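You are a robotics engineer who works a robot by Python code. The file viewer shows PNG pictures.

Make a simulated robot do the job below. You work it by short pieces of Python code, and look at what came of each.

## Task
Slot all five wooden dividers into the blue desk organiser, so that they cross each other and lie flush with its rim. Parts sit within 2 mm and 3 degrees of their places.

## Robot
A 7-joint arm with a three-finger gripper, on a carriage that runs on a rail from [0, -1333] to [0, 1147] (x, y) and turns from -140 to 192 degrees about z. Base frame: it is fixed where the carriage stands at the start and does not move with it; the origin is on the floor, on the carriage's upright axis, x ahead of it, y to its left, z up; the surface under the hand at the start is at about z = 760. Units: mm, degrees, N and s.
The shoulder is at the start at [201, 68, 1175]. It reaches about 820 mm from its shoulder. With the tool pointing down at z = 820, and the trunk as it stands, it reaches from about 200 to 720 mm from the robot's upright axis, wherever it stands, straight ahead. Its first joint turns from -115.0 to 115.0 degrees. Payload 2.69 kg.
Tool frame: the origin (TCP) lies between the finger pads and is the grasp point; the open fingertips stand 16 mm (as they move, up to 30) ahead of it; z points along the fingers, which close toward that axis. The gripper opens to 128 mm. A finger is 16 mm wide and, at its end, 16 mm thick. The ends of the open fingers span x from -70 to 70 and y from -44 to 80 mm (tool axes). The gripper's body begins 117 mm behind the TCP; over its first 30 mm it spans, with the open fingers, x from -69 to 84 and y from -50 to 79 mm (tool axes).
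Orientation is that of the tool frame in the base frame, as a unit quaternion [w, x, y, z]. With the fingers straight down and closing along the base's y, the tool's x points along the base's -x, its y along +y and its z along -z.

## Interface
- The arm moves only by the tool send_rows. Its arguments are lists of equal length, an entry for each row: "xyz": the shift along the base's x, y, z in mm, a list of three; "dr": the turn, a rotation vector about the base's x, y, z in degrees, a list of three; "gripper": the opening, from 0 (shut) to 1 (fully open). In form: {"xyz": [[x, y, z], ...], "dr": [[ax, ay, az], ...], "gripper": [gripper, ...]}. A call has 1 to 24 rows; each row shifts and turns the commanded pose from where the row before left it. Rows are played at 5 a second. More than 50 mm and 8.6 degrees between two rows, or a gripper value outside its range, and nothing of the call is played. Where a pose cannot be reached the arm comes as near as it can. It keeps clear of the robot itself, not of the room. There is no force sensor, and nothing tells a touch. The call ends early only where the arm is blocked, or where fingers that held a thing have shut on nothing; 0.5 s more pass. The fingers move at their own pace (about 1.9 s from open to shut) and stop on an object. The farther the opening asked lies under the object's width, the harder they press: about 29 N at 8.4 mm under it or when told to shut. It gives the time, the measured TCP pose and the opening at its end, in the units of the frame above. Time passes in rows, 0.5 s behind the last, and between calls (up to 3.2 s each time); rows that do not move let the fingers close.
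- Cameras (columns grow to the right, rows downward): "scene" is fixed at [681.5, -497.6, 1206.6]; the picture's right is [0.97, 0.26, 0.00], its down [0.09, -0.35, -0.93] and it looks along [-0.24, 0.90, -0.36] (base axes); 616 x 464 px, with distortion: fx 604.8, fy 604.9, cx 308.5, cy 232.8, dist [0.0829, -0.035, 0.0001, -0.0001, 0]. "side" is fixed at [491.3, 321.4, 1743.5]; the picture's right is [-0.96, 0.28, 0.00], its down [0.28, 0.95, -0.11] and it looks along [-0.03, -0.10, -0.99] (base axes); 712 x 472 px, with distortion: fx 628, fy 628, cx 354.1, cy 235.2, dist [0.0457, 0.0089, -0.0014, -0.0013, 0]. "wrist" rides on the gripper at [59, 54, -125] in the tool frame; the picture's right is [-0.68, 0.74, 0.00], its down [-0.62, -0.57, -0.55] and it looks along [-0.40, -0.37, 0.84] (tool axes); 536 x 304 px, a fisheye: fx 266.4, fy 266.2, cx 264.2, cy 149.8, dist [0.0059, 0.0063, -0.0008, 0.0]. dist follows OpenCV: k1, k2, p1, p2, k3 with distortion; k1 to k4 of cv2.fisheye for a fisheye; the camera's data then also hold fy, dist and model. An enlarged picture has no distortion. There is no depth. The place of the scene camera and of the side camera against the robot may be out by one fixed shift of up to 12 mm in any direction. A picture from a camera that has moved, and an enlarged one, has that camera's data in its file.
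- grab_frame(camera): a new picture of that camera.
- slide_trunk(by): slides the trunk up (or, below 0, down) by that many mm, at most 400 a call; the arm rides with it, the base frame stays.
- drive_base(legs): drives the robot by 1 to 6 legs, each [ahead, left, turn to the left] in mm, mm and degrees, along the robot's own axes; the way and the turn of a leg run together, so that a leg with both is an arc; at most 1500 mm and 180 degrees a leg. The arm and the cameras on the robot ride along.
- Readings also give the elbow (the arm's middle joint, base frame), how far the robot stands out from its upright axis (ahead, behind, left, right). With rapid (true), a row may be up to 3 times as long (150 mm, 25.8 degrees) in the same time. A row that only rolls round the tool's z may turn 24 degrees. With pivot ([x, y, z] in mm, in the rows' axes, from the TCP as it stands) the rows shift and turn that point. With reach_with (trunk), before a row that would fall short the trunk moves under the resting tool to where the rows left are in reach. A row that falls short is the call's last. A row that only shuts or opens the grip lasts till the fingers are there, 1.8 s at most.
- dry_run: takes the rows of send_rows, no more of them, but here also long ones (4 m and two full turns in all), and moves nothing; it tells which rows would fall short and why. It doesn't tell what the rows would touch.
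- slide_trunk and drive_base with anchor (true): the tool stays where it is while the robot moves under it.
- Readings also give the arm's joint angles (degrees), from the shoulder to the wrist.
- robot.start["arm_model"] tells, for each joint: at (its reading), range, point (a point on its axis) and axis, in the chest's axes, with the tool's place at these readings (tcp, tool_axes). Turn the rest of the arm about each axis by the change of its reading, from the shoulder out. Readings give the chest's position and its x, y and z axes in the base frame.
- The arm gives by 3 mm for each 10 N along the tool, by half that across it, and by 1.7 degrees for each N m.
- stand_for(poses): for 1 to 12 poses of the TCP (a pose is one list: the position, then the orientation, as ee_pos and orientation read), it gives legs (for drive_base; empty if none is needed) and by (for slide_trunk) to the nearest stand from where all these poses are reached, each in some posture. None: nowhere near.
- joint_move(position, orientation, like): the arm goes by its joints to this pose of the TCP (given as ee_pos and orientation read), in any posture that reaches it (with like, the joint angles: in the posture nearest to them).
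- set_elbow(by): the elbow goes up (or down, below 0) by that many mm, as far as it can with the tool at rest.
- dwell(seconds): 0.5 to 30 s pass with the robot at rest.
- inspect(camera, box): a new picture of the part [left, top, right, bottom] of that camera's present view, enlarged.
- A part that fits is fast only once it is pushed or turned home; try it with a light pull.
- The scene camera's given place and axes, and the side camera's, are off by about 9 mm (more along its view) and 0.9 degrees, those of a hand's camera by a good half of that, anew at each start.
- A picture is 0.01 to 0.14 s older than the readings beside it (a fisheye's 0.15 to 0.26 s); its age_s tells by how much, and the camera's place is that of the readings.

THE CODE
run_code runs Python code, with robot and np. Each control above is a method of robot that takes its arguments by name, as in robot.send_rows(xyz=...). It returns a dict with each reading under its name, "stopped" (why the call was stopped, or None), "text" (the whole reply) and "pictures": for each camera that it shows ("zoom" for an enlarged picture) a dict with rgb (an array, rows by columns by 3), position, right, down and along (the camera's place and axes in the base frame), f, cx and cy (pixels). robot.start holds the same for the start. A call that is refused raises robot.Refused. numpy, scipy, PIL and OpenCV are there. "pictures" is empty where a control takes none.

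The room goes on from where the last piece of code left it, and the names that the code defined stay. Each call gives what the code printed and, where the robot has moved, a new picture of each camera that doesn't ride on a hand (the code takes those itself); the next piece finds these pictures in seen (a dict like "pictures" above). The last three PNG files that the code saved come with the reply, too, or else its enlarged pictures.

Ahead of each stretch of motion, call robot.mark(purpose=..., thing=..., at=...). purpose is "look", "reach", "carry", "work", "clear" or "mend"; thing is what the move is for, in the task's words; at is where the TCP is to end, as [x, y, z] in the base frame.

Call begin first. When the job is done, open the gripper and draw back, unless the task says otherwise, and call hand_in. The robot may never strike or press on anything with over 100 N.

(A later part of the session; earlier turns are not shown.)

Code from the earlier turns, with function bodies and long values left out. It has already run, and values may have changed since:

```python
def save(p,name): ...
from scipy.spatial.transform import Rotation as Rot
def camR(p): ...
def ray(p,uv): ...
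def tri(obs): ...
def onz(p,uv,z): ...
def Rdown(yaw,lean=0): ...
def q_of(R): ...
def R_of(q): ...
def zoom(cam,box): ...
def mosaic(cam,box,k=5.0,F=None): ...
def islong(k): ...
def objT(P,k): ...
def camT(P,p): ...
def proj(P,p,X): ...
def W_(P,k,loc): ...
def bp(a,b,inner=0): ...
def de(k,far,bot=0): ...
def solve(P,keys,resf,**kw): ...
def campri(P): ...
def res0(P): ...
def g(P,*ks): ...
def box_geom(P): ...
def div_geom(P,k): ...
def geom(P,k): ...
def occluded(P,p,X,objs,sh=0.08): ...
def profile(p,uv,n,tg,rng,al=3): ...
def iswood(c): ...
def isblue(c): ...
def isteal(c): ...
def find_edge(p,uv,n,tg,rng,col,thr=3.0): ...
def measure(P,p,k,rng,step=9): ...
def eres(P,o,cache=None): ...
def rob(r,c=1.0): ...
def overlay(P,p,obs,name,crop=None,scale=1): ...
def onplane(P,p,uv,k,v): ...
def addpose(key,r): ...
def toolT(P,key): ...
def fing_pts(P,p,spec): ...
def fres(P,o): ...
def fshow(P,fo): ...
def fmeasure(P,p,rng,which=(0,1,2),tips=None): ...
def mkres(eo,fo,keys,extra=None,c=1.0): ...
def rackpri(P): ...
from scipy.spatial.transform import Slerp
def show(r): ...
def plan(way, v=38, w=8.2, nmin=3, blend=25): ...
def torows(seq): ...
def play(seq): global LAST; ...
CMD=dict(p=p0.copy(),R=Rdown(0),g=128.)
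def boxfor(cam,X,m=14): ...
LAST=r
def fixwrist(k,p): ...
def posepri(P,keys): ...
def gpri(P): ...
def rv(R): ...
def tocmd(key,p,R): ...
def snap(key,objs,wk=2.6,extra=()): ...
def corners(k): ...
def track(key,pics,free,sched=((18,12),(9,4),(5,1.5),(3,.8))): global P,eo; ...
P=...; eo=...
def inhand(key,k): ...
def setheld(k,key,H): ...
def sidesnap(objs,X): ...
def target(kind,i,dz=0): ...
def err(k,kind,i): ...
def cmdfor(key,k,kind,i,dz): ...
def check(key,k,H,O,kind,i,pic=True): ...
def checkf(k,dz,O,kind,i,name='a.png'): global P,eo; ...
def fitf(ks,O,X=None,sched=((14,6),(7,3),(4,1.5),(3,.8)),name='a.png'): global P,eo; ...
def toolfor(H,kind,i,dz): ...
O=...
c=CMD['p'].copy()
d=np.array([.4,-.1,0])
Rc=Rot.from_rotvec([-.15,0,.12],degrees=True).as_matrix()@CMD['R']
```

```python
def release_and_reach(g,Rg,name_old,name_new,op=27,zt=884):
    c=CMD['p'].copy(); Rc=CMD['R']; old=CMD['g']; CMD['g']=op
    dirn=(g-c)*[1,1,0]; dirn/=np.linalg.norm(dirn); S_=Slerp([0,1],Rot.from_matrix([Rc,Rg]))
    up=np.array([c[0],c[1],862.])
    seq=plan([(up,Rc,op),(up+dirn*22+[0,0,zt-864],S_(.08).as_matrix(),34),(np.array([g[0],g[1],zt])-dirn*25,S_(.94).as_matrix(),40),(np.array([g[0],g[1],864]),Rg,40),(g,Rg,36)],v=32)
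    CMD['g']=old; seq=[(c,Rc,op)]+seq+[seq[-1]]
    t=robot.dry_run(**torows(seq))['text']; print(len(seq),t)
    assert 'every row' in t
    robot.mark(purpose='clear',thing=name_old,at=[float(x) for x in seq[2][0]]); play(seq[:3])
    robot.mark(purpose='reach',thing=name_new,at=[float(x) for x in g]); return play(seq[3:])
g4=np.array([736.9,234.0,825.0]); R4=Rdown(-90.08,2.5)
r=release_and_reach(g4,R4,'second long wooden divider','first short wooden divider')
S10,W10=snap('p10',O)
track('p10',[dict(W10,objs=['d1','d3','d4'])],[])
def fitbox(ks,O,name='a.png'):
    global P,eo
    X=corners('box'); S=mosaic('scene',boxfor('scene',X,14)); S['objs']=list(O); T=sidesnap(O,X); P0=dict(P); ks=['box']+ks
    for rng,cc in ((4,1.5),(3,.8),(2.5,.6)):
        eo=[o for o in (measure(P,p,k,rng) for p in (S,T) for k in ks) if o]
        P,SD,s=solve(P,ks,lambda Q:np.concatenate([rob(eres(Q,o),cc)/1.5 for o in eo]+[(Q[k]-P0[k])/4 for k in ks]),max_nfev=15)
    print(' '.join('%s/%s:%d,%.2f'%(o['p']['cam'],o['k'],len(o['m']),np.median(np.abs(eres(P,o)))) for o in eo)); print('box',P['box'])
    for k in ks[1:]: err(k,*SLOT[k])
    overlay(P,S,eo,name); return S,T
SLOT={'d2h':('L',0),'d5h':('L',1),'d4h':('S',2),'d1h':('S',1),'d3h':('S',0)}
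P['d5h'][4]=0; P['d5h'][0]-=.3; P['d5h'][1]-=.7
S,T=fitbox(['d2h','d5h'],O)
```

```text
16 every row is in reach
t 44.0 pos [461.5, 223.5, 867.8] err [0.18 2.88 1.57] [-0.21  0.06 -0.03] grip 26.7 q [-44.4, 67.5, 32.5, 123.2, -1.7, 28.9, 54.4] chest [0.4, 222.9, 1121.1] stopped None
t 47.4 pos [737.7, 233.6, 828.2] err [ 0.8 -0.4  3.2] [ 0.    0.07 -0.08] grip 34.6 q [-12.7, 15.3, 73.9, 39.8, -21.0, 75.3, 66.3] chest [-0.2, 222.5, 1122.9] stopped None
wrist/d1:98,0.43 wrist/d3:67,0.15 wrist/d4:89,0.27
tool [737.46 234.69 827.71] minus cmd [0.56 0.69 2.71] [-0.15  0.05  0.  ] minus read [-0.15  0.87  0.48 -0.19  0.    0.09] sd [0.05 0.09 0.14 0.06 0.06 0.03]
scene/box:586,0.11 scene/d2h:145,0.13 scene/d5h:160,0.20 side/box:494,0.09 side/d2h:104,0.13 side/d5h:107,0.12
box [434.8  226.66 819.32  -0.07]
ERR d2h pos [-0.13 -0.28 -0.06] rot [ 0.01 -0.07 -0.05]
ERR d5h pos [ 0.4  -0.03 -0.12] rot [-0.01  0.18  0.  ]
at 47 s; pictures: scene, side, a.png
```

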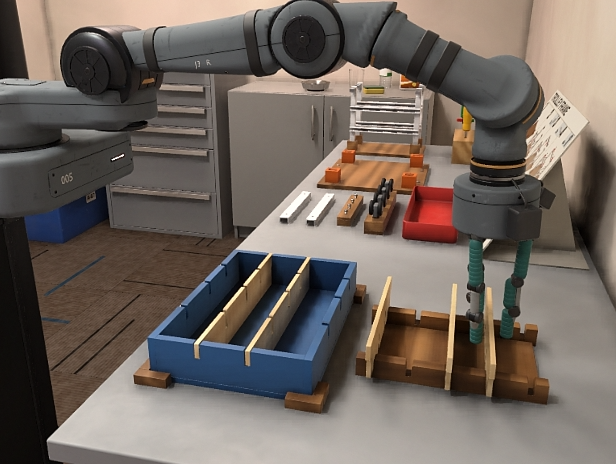

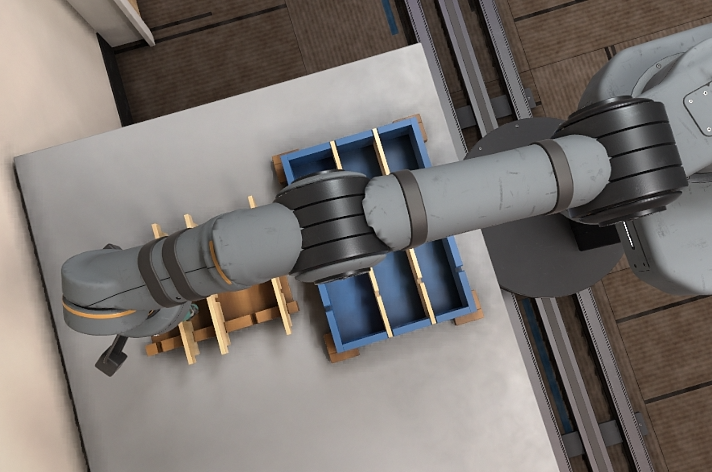

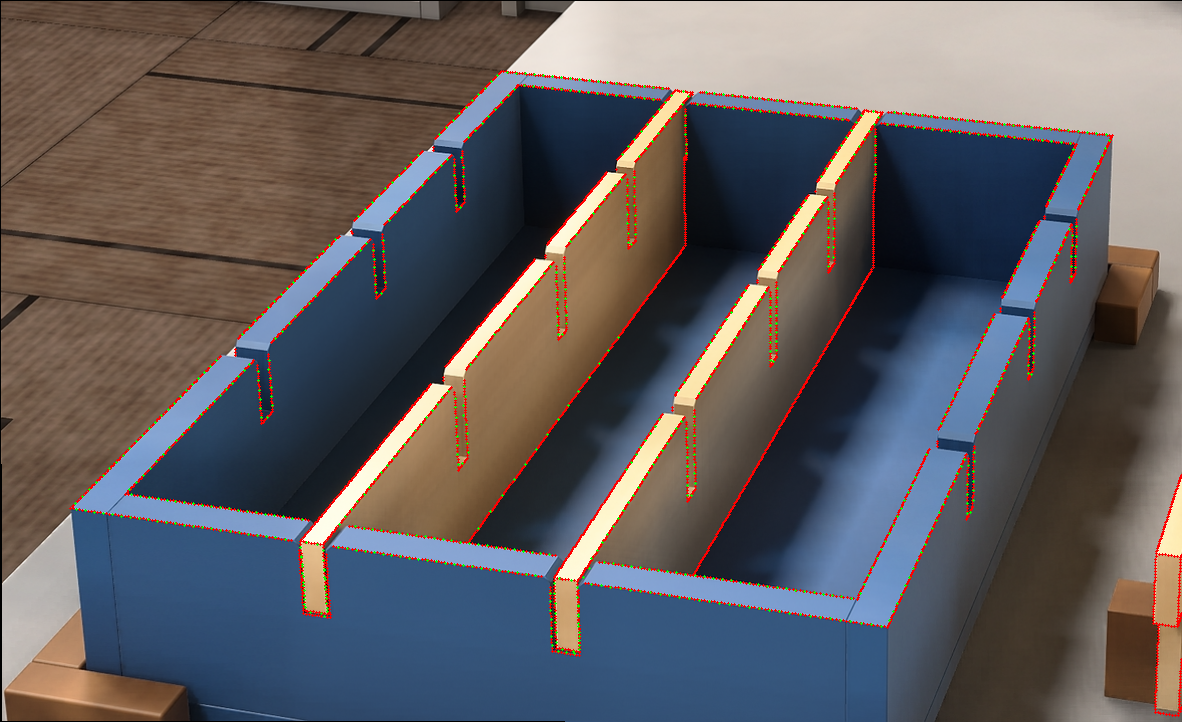

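```python
def grip(key,k,O,Hn,d=(0,0,0)):
    c=CMD['p']+d; Rc=CMD['R']; r=play([(c,Rc,0)])
    S,W=snap(key,O,extra=corners(k))
    track(key,[dict(W,objs=[o for o in O if o!=k])],[],sched=((14,8),(7,3),(4,1)))
    R,t=toolT(P,key); loc=R.T@(P[k][:3]-t); loc[1]=3.5; setheld(k,key,(Hn,loc))
    track(key,[S,W],[k],sched=((7,3),(4,1.5),(3,.8))); overlay(P,S,eo,'b.png')
    H=inhand(key,k); return Hn,np.array([H[1][0],3.45,H[1][2]])
def carry(k,H,name,lean=0):
    kind,i=SLOT[k]; ph,Rh=toolfor(H,kind,i,57); c=CMD['p'].copy(); Rc=CMD['R']; S_=Slerp([0,1],Rot.from_matrix([Rc,Rh]))
    dirn=(ph-c)*[1,1,0]; dirn/=np.linalg.norm(dirn)
    seq=plan([(c+[-.5*(lean>0),0,20],Rc,0),(c+[-4*(lean>0),0,62],Rc,0),(c+dirn*22+[0,0,78],S_(.07).as_matrix(),0),(ph-dirn*22+[0,0,20],S_(.95).as_matrix(),0),(ph+[0,0,7],Rh,0),(ph,Rh,0)],v=28)
    seq=[(c+[0,0,3],Rc,0)]+seq+[seq[-1]]*2
    t=robot.dry_run(**torows(seq))['text']; print(len(seq),t); assert 'every row' in t
    robot.mark(purpose='carry',thing=name,at=[float(x) for x in toolfor(H,kind,i,0)[0]]); return play(seq)
P['d4h']=P['d4'].copy(); O=['box','d1','d2h','d3','d4h','d5h']
HS=np.diag([-1.,1,-1])
Hh=grip('p11','d4h',O,HS,(0,-.5,0)); print(Hh[1],LAST['grip_width'])
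assert 12<LAST['grip_width']<14.2 and abs(P['d4h'][4])<4
r=carry('d4h',Hh,'first short wooden divider',2.5)
S,W,T=check('p12','d4h',Hh,O,'S',2); overlay(P,W,eo,'b.png'); overlay(P,T,eo,'c.png')
e,S,T=checkf('d4h',[0,0,0],O,'S',2)
```

```text
t 48.3 pos [737.8, 233.6, 828.0] err [0.9 0.1 3. ] [ 0.    0.07 -0.08] grip 12.7 q [-12.6, 15.2, 73.9, 39.8, -21.0, 75.3, 66.3] chest [-0.2, 222.8, 1122.9] stopped None
wrist/box:274,0.51 wrist/d1:91,0.56 wrist/d2h:60,0.51 wrist/d3:81,0.18 wrist/d5h:129,0.48
tool [737.77 233.23 827.65] minus cmd [ 0.87 -0.27  2.65] [ 0.06  0.05 -0.01] minus read [ 0.07 -0.55  0.62  0.01 -0.01  0.07] sd [0.08 0.09 0.12 0.02 0.02 0.02]
scene/d3:158,0.28 scene/d4h:109,0.25 wrist/box:273,0.49 wrist/d1:90,0.45 wrist/d2h:60,0.45 wrist/d3:80,0.18 wrist/d4h:75,0.25 wrist/d5h:128,0.49
tool [737.75 233.24 827.61] minus cmd [ 0.85 -0.26  2.61] [ 0.06  0.06 -0.  ] minus read [ 0.05 -0.53  0.58  0.01  0.    0.08] sd [0.07 0.09 0.11 0.03 0.02 0.02]
d4h [741.49 226.16 821.25 -90.08   2.19  -0.02] sd [0.05 0.14 0.21 0.03 0.09 0.1 ] in hand [-7.09  3.47  6.51] u [-57.3    0.01  -0.08] w [  0.08   0.25 -57.3 ]
[-7.09  3.45  6.51] 12.7
19 every row is in reach
t 52.2 pos [425.9, 310.4, 884.9] err [-1.91  2.07  2.07] [ 0.11 -0.11 -0.16] grip 12.7 q [-37.8, 40.1, 21.9, 140.9, -5.2, 19.9, -7.0] chest [0.0, 222.5, 1123.4] stopped None
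wrist/box:447,0.18 wrist/d1:66,0.24 wrist/d2h:179,0.42 wrist/d3:64,0.42 wrist/d5h:60,0.31
tool [425.97 308.94 885.43] minus cmd [-1.84  0.61  2.61] [-0.07 -0.02 -0.16] minus read [ 0.53 -0.65  1.13 -0.18 -0.02  0.03] sd [0.04 0.06 0.08 0.03 0.03 0.01]
scene/box:467,0.14 scene/d1:20,0.19 scene/d2h:130,0.18 scene/d4h:196,0.22 scene/d5h:123,0.21 wrist/box:447,0.17 wrist/d1:66,0.30 wrist/d2h:176,0.42 wrist/d3:64,0.39 wrist/d4h:90,0.22 wrist/d5h:64,0.33 side/box:542,0.11 side/d1:65,0.05 side/d2h:73,0.06 side/d4h:31,0.19 side/d5h:153,0.13
tool [425.98 308.98 885.39] minus cmd [-1.83  0.65  2.57] [-0.09 -0.02 -0.16] minus read [ 0.54 -0.61  1.09 -0.2  -0.02  0.03] sd [0.04 0.05 0.08 0.03 0.03 0.01]
d4h [433.2  312.4  878.62  -0.21  -0.25  -0.01] sd [0.06 0.06 0.05 0.04 0.09 0.05] in hand [-7.21  3.46  6.78] u [-57.3    0.01   0.01] w [ -0.01   0.17 -57.3 ]
ERR d4h pos [-1.7   0.63 59.3 ] rot [-0.25 -0.01 -0.15]
scene/d4h:195,0.15 side/d4h:51,0.10 scene/box:467,0.16 side/box:541,0.12 [0.09 0.15 0.07 0.1  0.13 0.06]
ERR d4h pos [-1.73  0.73 59.21] rot [-0.04 -0.04 -0.18]
at 52 s; pictures: scene, side, b.png, c.png, a.png
```

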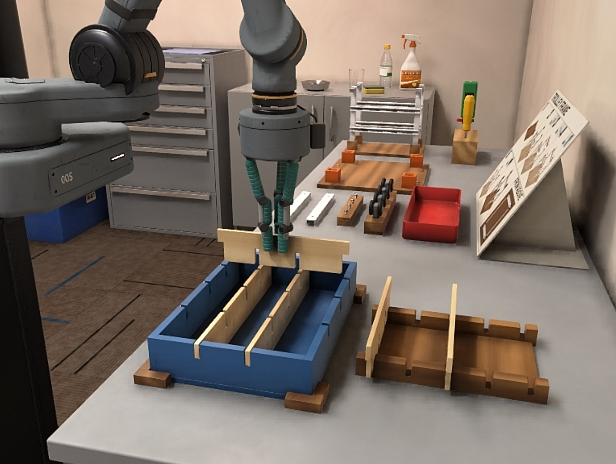

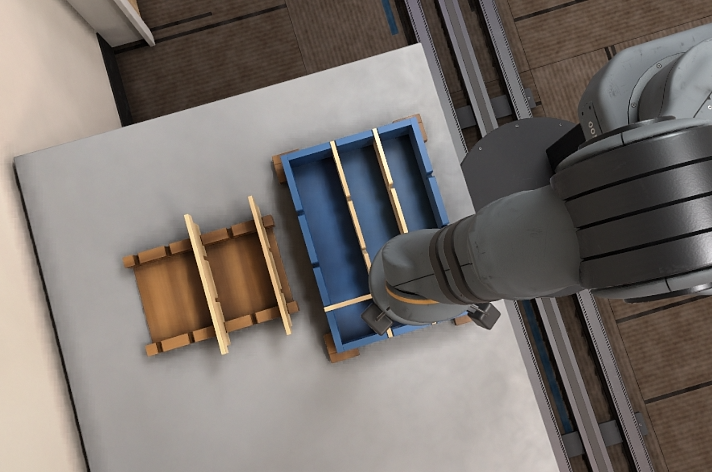

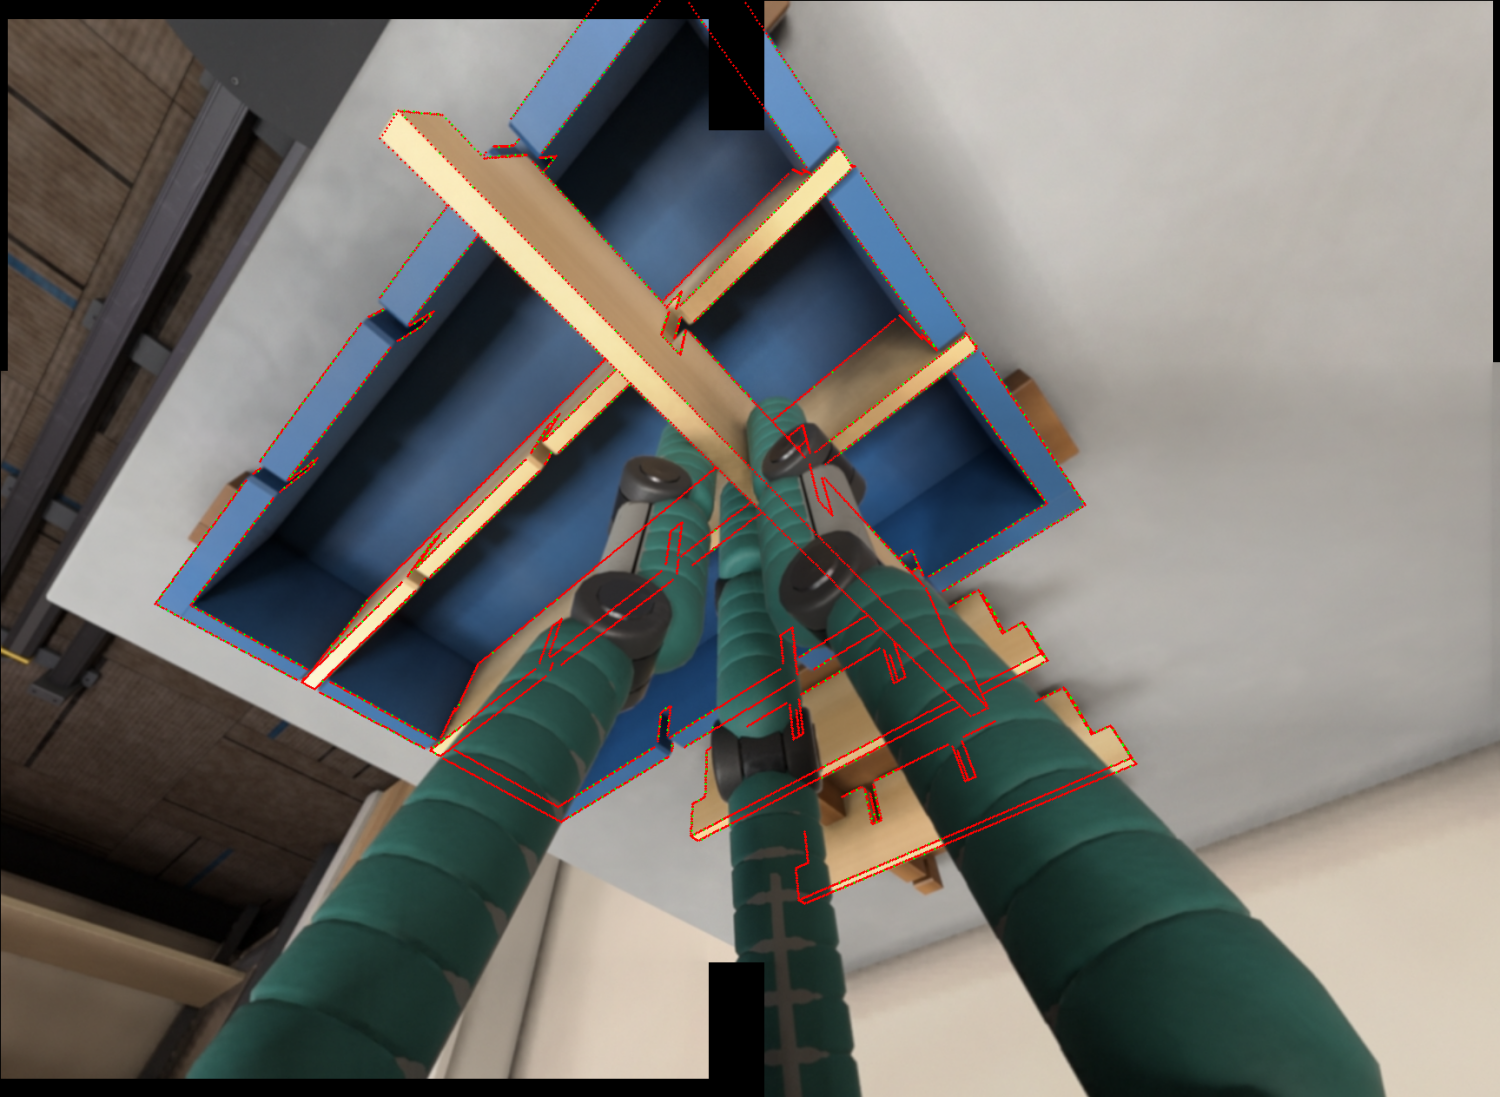

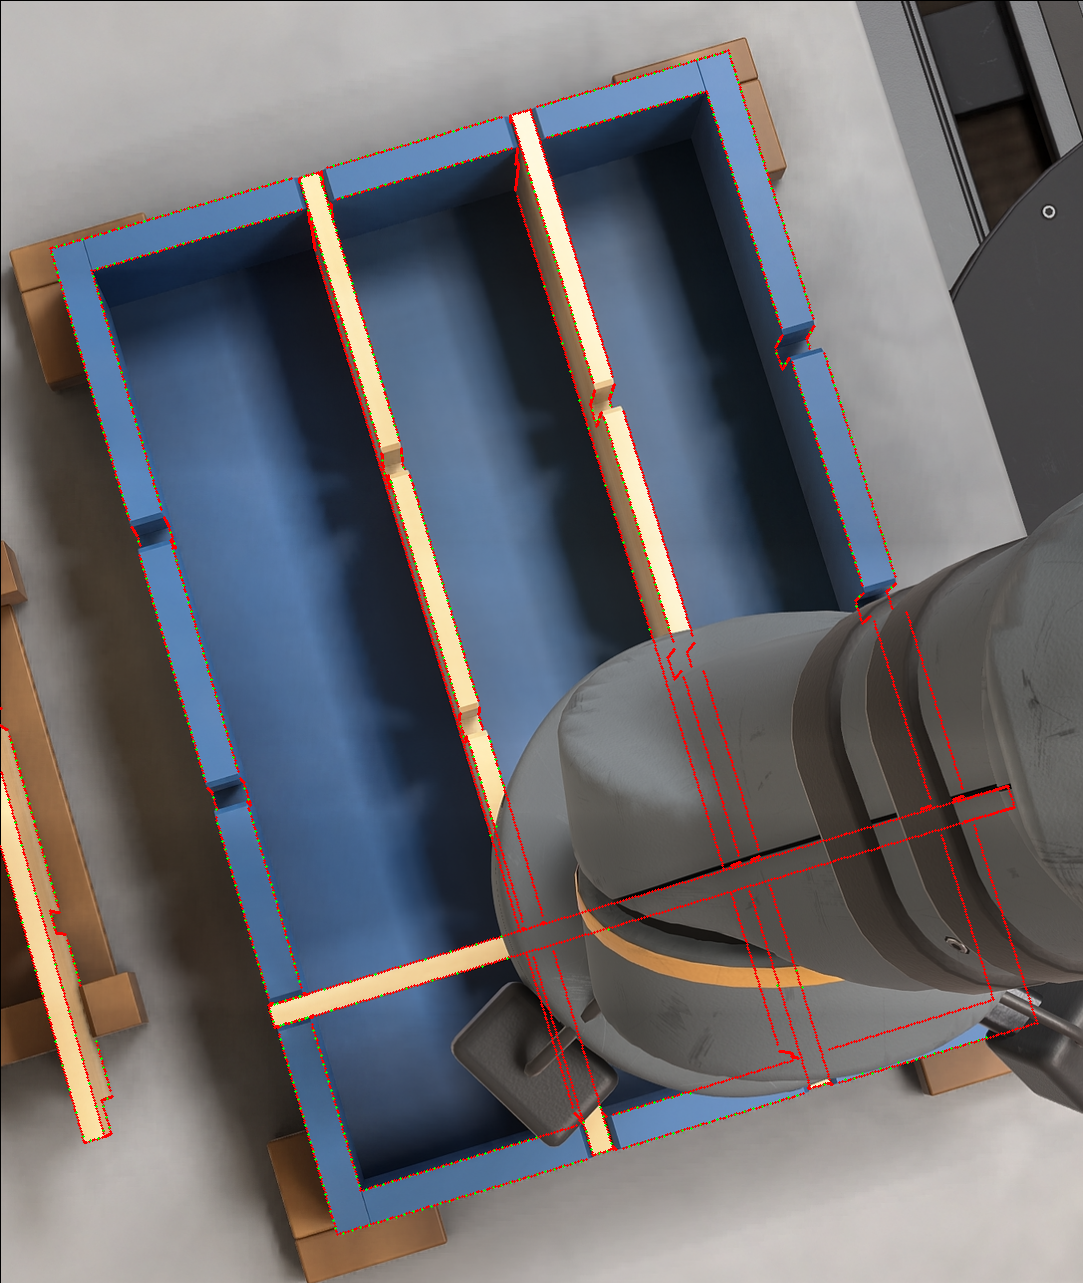

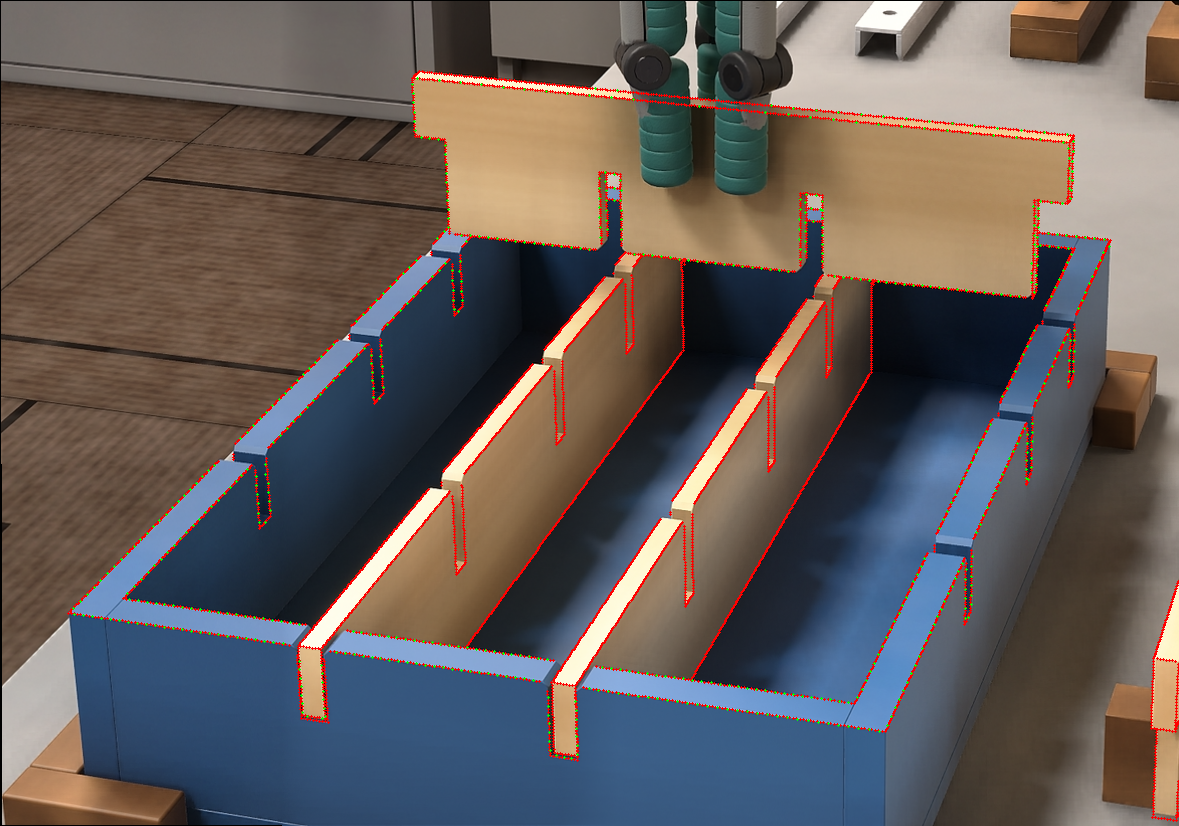

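```python
def lower1(k,e,gain=.55):
    c=CMD['p'].copy(); Rc=Rot.from_rotvec(-gain*e[1],degrees=True).as_matrix()@CMD['R']; d=-gain*e[0]*[1,1,0]; Z=e[0][2]-35
    play([(c+d+[0,0,-Z*f],Rc,0) for f in (.1,.28,.58,.86,1,1)])
    return checkf(k,CMD['p']-c,O,*SLOT[k])[0]
e=lower1('d4h',e)
```

```text
t 53.6 pos [428.4, 309.9, 858.6] err [-0.36  1.97 -0.01] [ 0.21 -0.14  0.19] grip 12.7 q [-43.7, 48.8, 28.6, 138.2, -3.5, 15.2, -9.5] chest [-0.1, 222.7, 1123.5] stopped None
scene/d4h:158,0.12 side/d4h:47,0.07 scene/box:441,0.18 side/box:537,0.11 [0.1  0.16 0.08 0.11 0.13 0.07]
ERR d4h pos [-0.34  0.67 34.32] rot [0.   0.06 0.19]
at 54 s; pictures: scene, side, a.png
```

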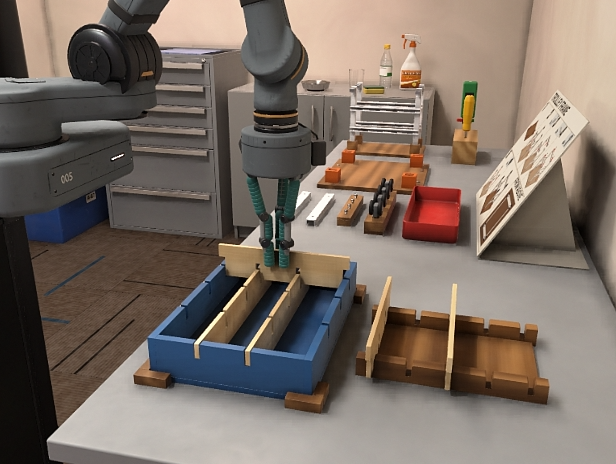

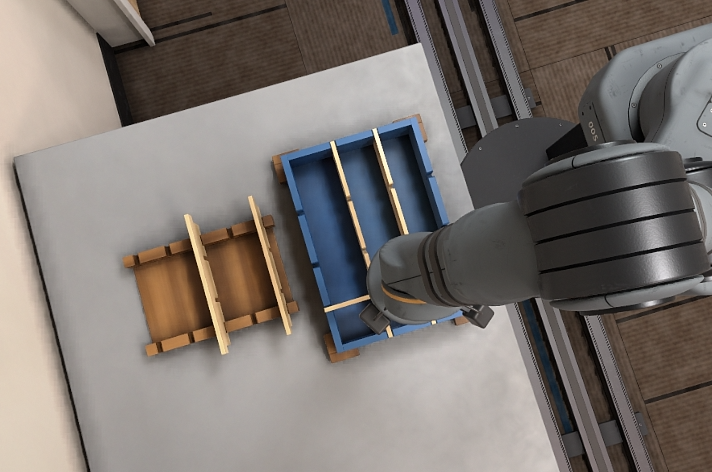

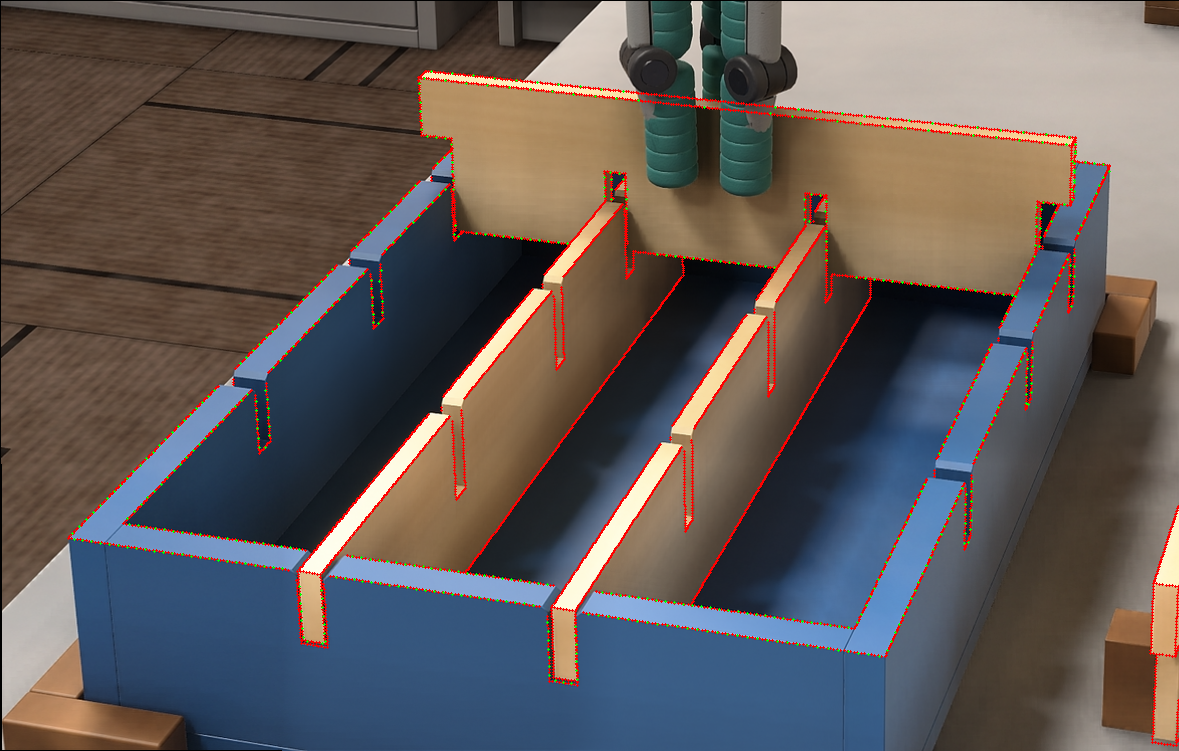

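```python
def lower2(k,e,gain=.9):
    c=CMD['p'].copy(); Rc=Rot.from_rotvec(-.6*e[1],degrees=True).as_matrix()@CMD['R']; d=-gain*e[0]*[1,1,0]; Z=e[0][2]-16
    play([(c+d+[0,0,-Z*f],Rc,0) for f in (.06,.22,.45,.7,.92,1)])
    return checkf(k,CMD['p']-c,O,*SLOT[k])[0]
def home(k,e,name,press=1.6):
    c=CMD['p'].copy(); Rc=CMD['R']; d=-.6*e[0]*[1,1,0]; Z=e[0][2]+press
    robot.mark(purpose='work',thing=name,at=[float(x) for x in c+d+[0,0,-Z]])
    play([(c+d+[0,0,-Z*f],Rc,0) for f in (.2,.52,.82,1,1)])
    return checkf(k,d+[0,0,-e[0][2]],O,*SLOT[k])[0]
e=lower2('d4h',e)
if abs(e[0][2]-16)<2 and abs(e[1][1])<.6: e=home('d4h',e,'first short wooden divider')
```

```text
t 55.0 pos [429.1, 308.3, 841.2] err [0.04 0.98 0.9 ] [ 0.21 -0.1   0.31] grip 12.7 q [-44.0, 49.4, 32.7, 138.0, -2.4, 10.8, -8.6] chest [0.0, 222.5, 1123.5] stopped None
scene/d4h:88,0.09 side/d4h:25,0.11 scene/box:522,0.18 side/box:543,0.14 [0.14 0.22 0.12 0.16 0.3  0.1 ]
ERR d4h pos [ 0.65 -0.01 16.43] rot [0.08 0.03 0.18]
t 56.2 pos [427.6, 309.1, 825.4] err [-1.07  1.77  3.13] [ 0.21 -0.1   0.2 ] grip 12.7 q [-44.4, 50.1, 36.5, 137.8, -0.9, 6.7, -8.2] chest [-0.1, 222.4, 1123.5] stopped None
scene/d4h:46,0.13 side/d4h:45,0.06 scene/box:534,0.17 side/box:554,0.14 [0.26 0.29 0.16 0.21 0.16 0.13]
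ERR d4h pos [-0.25 -0.44 -0.07] rot [-0.42 -0.03  0.09]
at 56 s; pictures: scene, side, a.png
```

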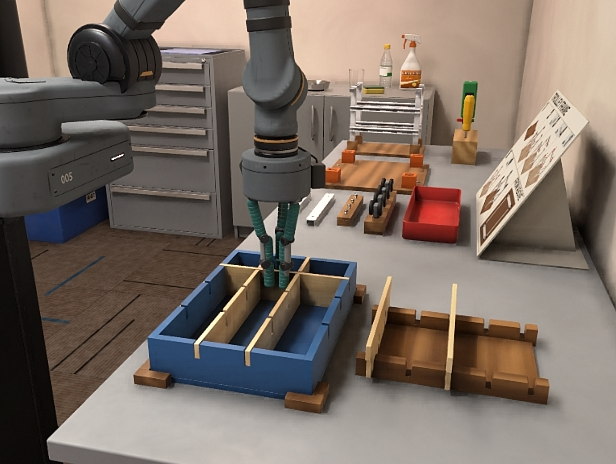

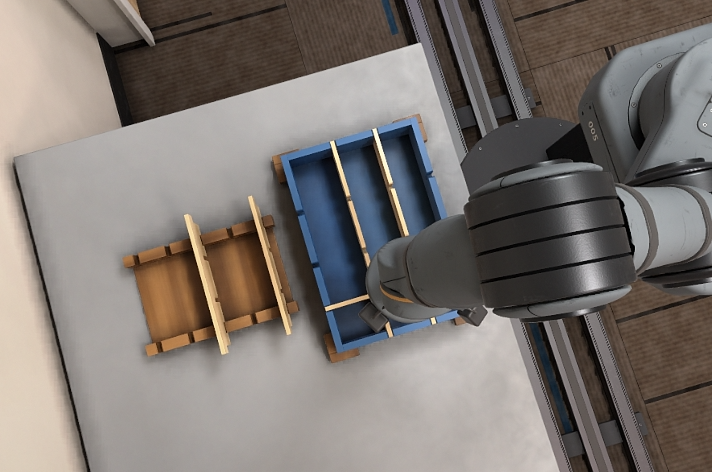

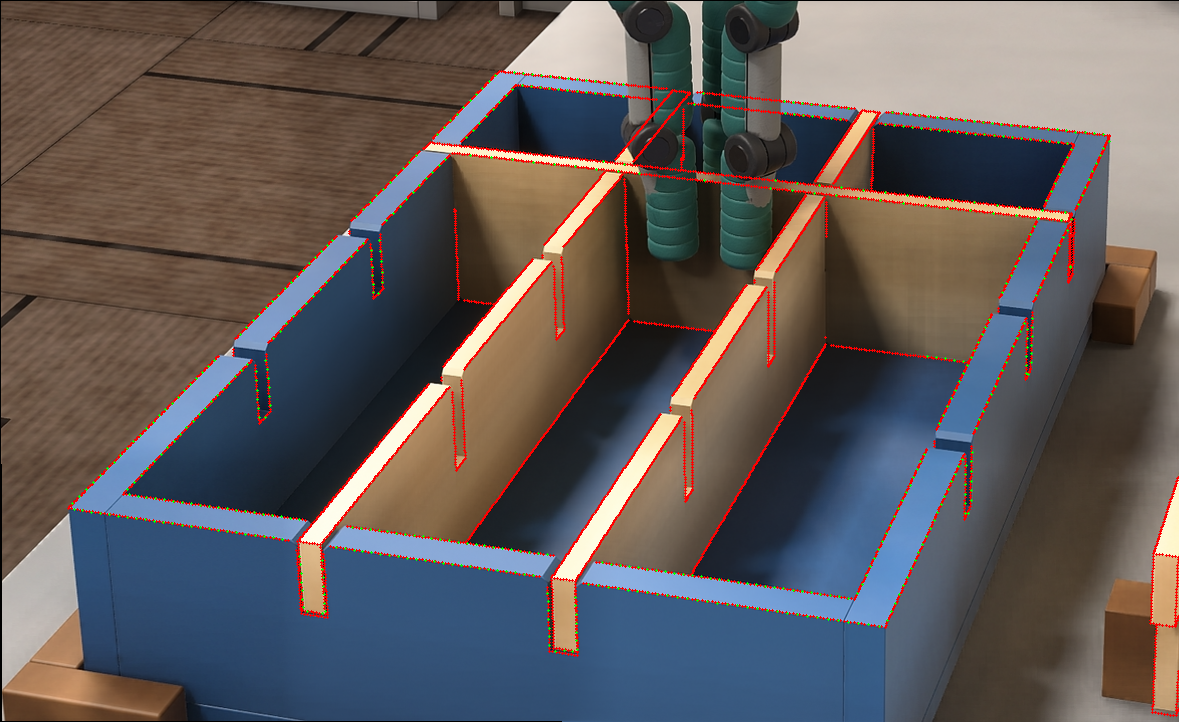

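```python
def release_and_reach(g,Rg,name_old,name_new,op=24,zt=884):
    c=CMD['p'].copy(); Rc=CMD['R']; old=dict(CMD); c1=c+[0,-1.5,5]; CMD.update(g=op,p=c1)
    dirn=(g-c)*[1,1,0]; dirn/=np.linalg.norm(dirn); S_=Slerp([0,1],Rot.from_matrix([Rc,Rg]))
    up=np.array([c1[0],c1[1],864.])
    seq=plan([(up,Rc,op),(up+dirn*22+[0,0,zt-864],S_(.08).as_matrix(),30),(np.array([g[0],g[1],zt])-dirn*25,S_(.94).as_matrix(),40),(np.array([g[0],g[1],864]),Rg,40),(g,Rg,36)],v=30)
    CMD.update(old); seq=[(c,Rc,op),(c1,Rc,op)]+seq+[seq[-1]]
    t=robot.dry_run(**torows(seq))['text']; print(len(seq),t)
    assert 'every row' in t
    robot.mark(purpose='clear',thing=name_old,at=[float(x) for x in seq[3][0]]); play(seq[:4])
    robot.mark(purpose='reach',thing=name_new,at=[float(x) for x in g]); return play(seq[4:])
g1=np.array([595.2,233.8,824.0]); R1=Rdown(-90.08)
r=release_and_reach(g1,R1,'first short wooden divider','second short wooden divider')
S13,W13=snap('p13',O)
S,T=fitbox(['d2h','d5h','d4h'],O)
track('p13',[W13],[])
```

```text
19 every row is in reach
t 57.9 pos [427.4, 306.9, 864.8] err [-1.27  1.07  2.62] [ 0.21 -0.1   0.2 ] grip 24.5 q [-42.9, 48.2, 27.5, 138.6, -3.6, 16.0, -9.8] chest [0.2, 222.4, 1123.5] stopped None
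t 61.1 pos [594.8, 233.7, 824.1] err [-0.4 -0.1  0.1] [-0.08  0.08 -0.08] grip 35.6 q [-35.3, 46.3, 52.1, 91.4, -11.3, 42.6, 68.2] chest [0.1, 222.9, 1122.0] stopped None
scene/box:557,0.13 scene/d2h:133,0.13 scene/d5h:142,0.18 scene/d4h:55,0.10 side/box:451,0.09 side/d2h:55,0.12 side/d5h:118,0.11 side/d4h:59,0.07
box [434.85 226.64 819.32  -0.08]
ERR d2h pos [-0.13 -0.05 -0.11] rot [ 0.01 -0.12 -0.02]
ERR d5h pos [ 0.07 -0.09 -0.11] rot [-0.    0.2   0.12]
ERR d4h pos [-0.3  -0.46 -0.08] rot [-0.07 -0.04  0.03]
wrist/box:352,0.29 wrist/d1:89,0.30 wrist/d2h:115,0.28 wrist/d3:129,0.16 wrist/d4h:55,0.14 wrist/d5h:128,0.21
tool [594.35 233.04 827.41] minus cmd [-0.85 -0.76  3.41] [-0.09 -0.04  0.02] minus read [-0.12 -0.4   3.83 -0.05 -0.18  0.11] sd [0.02 0.04 0.03 0.02 0.01 0.01]
at 61 s; pictures: scene, side, a.png
```

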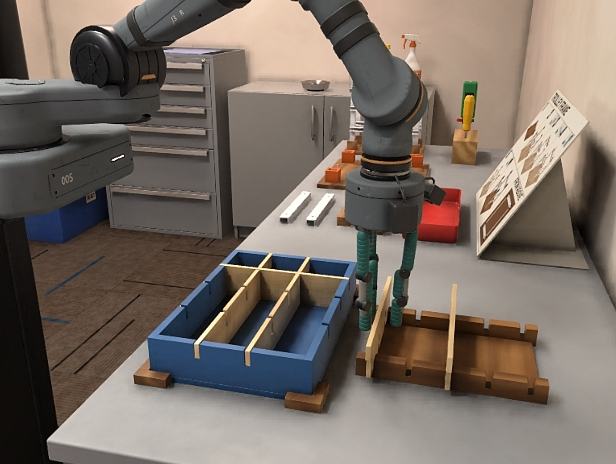

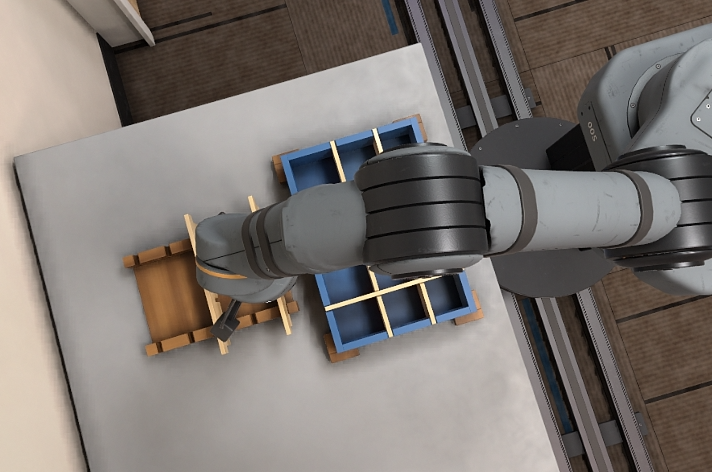

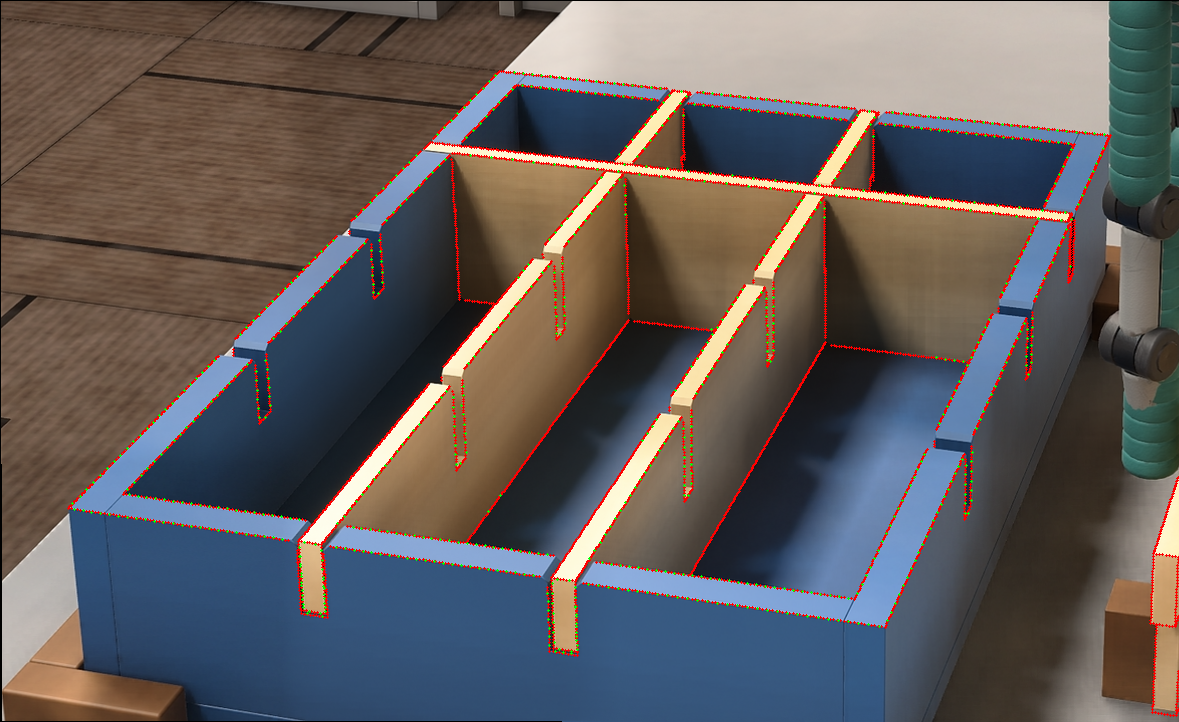

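```python
P['d1h']=P['d1'].copy(); O=['box','d1h','d2h','d3','d4h','d5h']
Hh=grip('p14','d1h',O,HS,(.4,0,0)); print(Hh[1],LAST['grip_width'])
assert 12<LAST['grip_width']<14.2 and abs(P['d1h'][4])<4
r=carry('d1h',Hh,'second short wooden divider')
S,W,T=check('p15','d1h',Hh,O,'S',1)
e,S,T=checkf('d1h',[0,0,0],O,'S',1)
```

```text
t 62.3 pos [595.1, 233.8, 824.2] err [-0.5  0.   0.2] [-0.16  0.    0.08] grip 12.8 q [-35.3, 46.4, 52.1, 91.4, -11.2, 42.5, 68.2] chest [0.0, 223.0, 1122.0] stopped None
wrist/box:359,0.38 wrist/d2h:97,0.31 wrist/d3:131,0.14 wrist/d4h:58,0.11 wrist/d5h:141,0.25
tool [594.84 233.44 824.49] minus cmd [-0.76 -0.36  0.49] [-0.05  0.12 -0.02] minus read [-0.25 -0.44  0.08 -0.01  0.05 -0.05] sd [0.03 0.04 0.03 0.02 0.01 0.01]
scene/box:101,0.17 scene/d1h:100,0.24 scene/d4h:16,0.07 wrist/box:358,0.35 wrist/d1h:65,0.21 wrist/d2h:93,0.24 wrist/d3:131,0.16 wrist/d4h:58,0.13 wrist/d5h:139,0.22
tool [594.85 233.44 824.48] minus cmd [-0.75 -0.36  0.48] [-0.05  0.12 -0.02] minus read [-0.24 -0.45  0.08 -0.01  0.05 -0.05] sd [0.03 0.04 0.03 0.02 0.01 0.01]
d1h [598.23 226.18 821.22 -90.07  -0.07   0.01] sd [0.13 0.24 0.43 0.06 0.11 0.18] in hand [-7.25  3.4   3.26] u [-57.3    0.04   0.06] w [ -0.06  -0.05 -57.3 ]
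[-7.25  3.45  3.26] 12.8
19 every row is in reach
t 66.3 pos [425.9, 242.7, 882.8] err [-1.72 -0.63  3.21] [ 0.23  0.23 -0.04] grip 12.8 q [-37.9, 55.5, 24.1, 137.5, -5.1, 21.5, -23.1] chest [-0.1, 222.2, 1123.5] stopped None
wrist/box:454,0.15 wrist/d2h:179,0.46 wrist/d3:84,0.24 wrist/d4h:57,0.26 wrist/d5h:111,0.40
tool [426.65 242.81 880.98] minus cmd [-0.97 -0.52  1.39] [ 0.2   0.33 -0.17] minus read [ 0.85  0.54 -0.93 -0.02  0.07 -0.01] sd [0.04 0.06 0.04 0.03 0.02 0.01]
scene/box:421,0.19 scene/d1h:213,0.22 scene/d2h:99,0.14 scene/d4h:14,0.12 scene/d5h:105,0.21 wrist/box:453,0.17 wrist/d1h:95,0.26 wrist/d2h:177,0.45 wrist/d3:84,0.19 wrist/d4h:57,0.24 wrist/d5h:110,0.36 side/box:557,0.10 side/d1h:34,0.26 side/d2h:78,0.12 side/d4h:128,0.07 side/d5h:151,0.13
tool [426.65 242.75 881.01] minus cmd [-0.97 -0.58  1.42] [ 0.22  0.34 -0.16] minus read [ 0.85  0.48 -0.9  -0.    0.07 -0.01] sd [0.04 0.06 0.04 0.03 0.02 0.01]
d1h [433.44 246.16 878.04  -0.34   0.12   0.43] sd [0.06 0.07 0.05 0.04 0.08 0.04] in hand [-6.8   3.42  2.94] u [-57.3   -0.1    0.09] w [ -0.09   0.1  -57.3 ]
ERR d1h pos [-1.43 -0.61 58.72] rot [ 0.12  0.43 -0.26]
scene/d1h:212,0.21 side/d1h:34,0.19 scene/box:424,0.18 side/box:558,0.10 [0.08 0.15 0.08 0.09 0.15 0.06]
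ERR d1h pos [-1.29 -0.88 58.85] rot [ 0.12  0.49 -0.12]
at 66 s; pictures: scene, side, b.png, a.png
```

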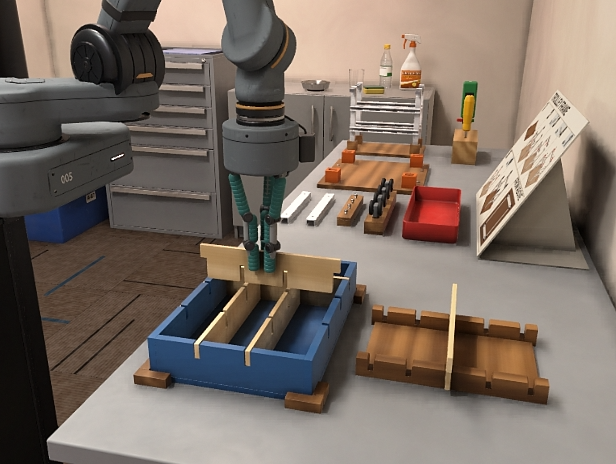

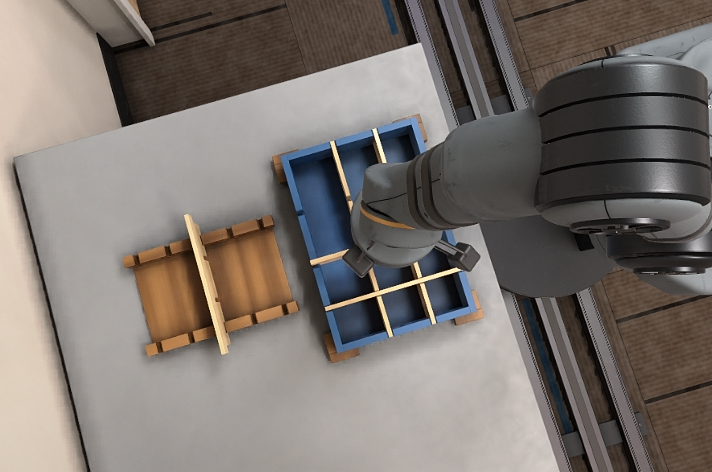

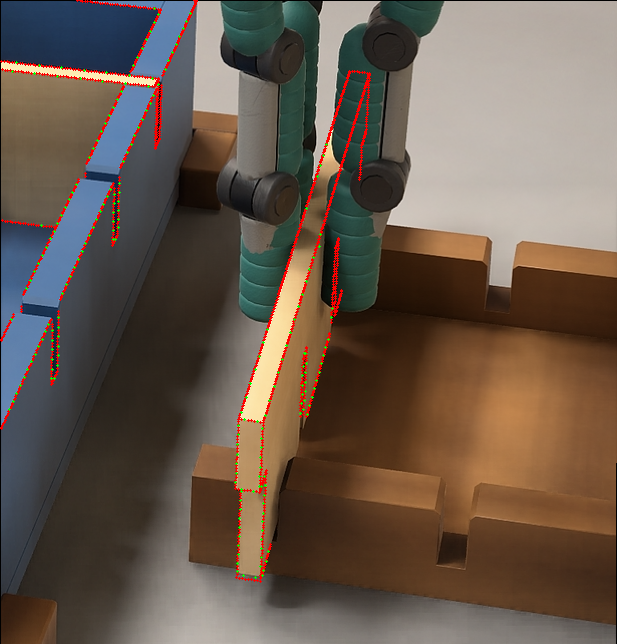

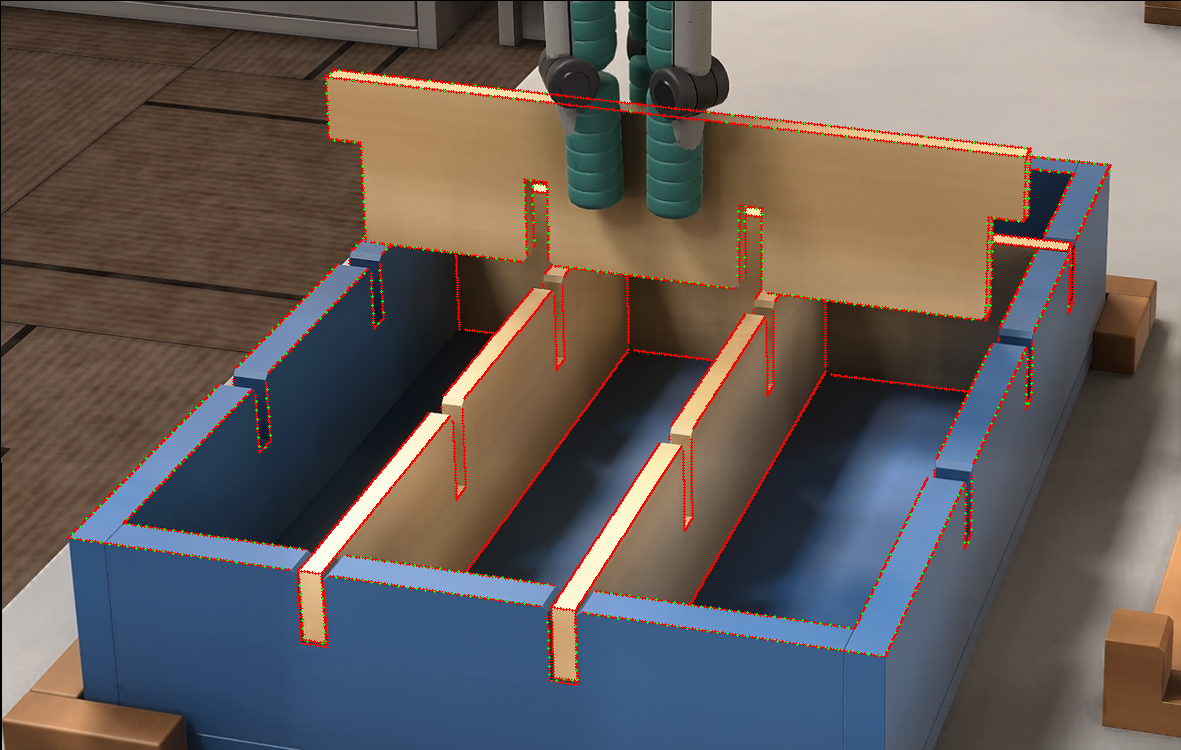

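```python
def insert(k,e,name):
    e=lower1(k,e,.65)
    if not(abs(e[0][2]-35)<2 and abs(e[1][1])<.7 and np.abs(e[0][:2]).max()<1.3): print('halt 1'); return e
    e=lower2(k,e,.6)
    if not(abs(e[0][2]-16)<2 and abs(e[1][1])<.7): print('halt 2'); return e
    return home(k,e,name)
e=insert('d1h',e,'second short wooden divider')
```

```text
t 67.6 pos [427.7, 245.0, 857.8] err [-0.76  1.09  2.07] [-0.15  0.09  0.22] grip 12.8 q [-39.1, 56.4, 29.1, 138.0, -4.0, 14.6, -20.9] chest [0.0, 222.4, 1123.5] stopped None
scene/d1h:142,0.38 side/d1h:36,0.19 scene/box:500,0.16 side/box:551,0.09 [0.13 0.21 0.12 0.14 0.18 0.1 ]
ERR d1h pos [ 0.73  1.77 37.4 ] rot [-4.23 -0.23  0.04]
halt 1
at 68 s; pictures: scene, side, a.png
```

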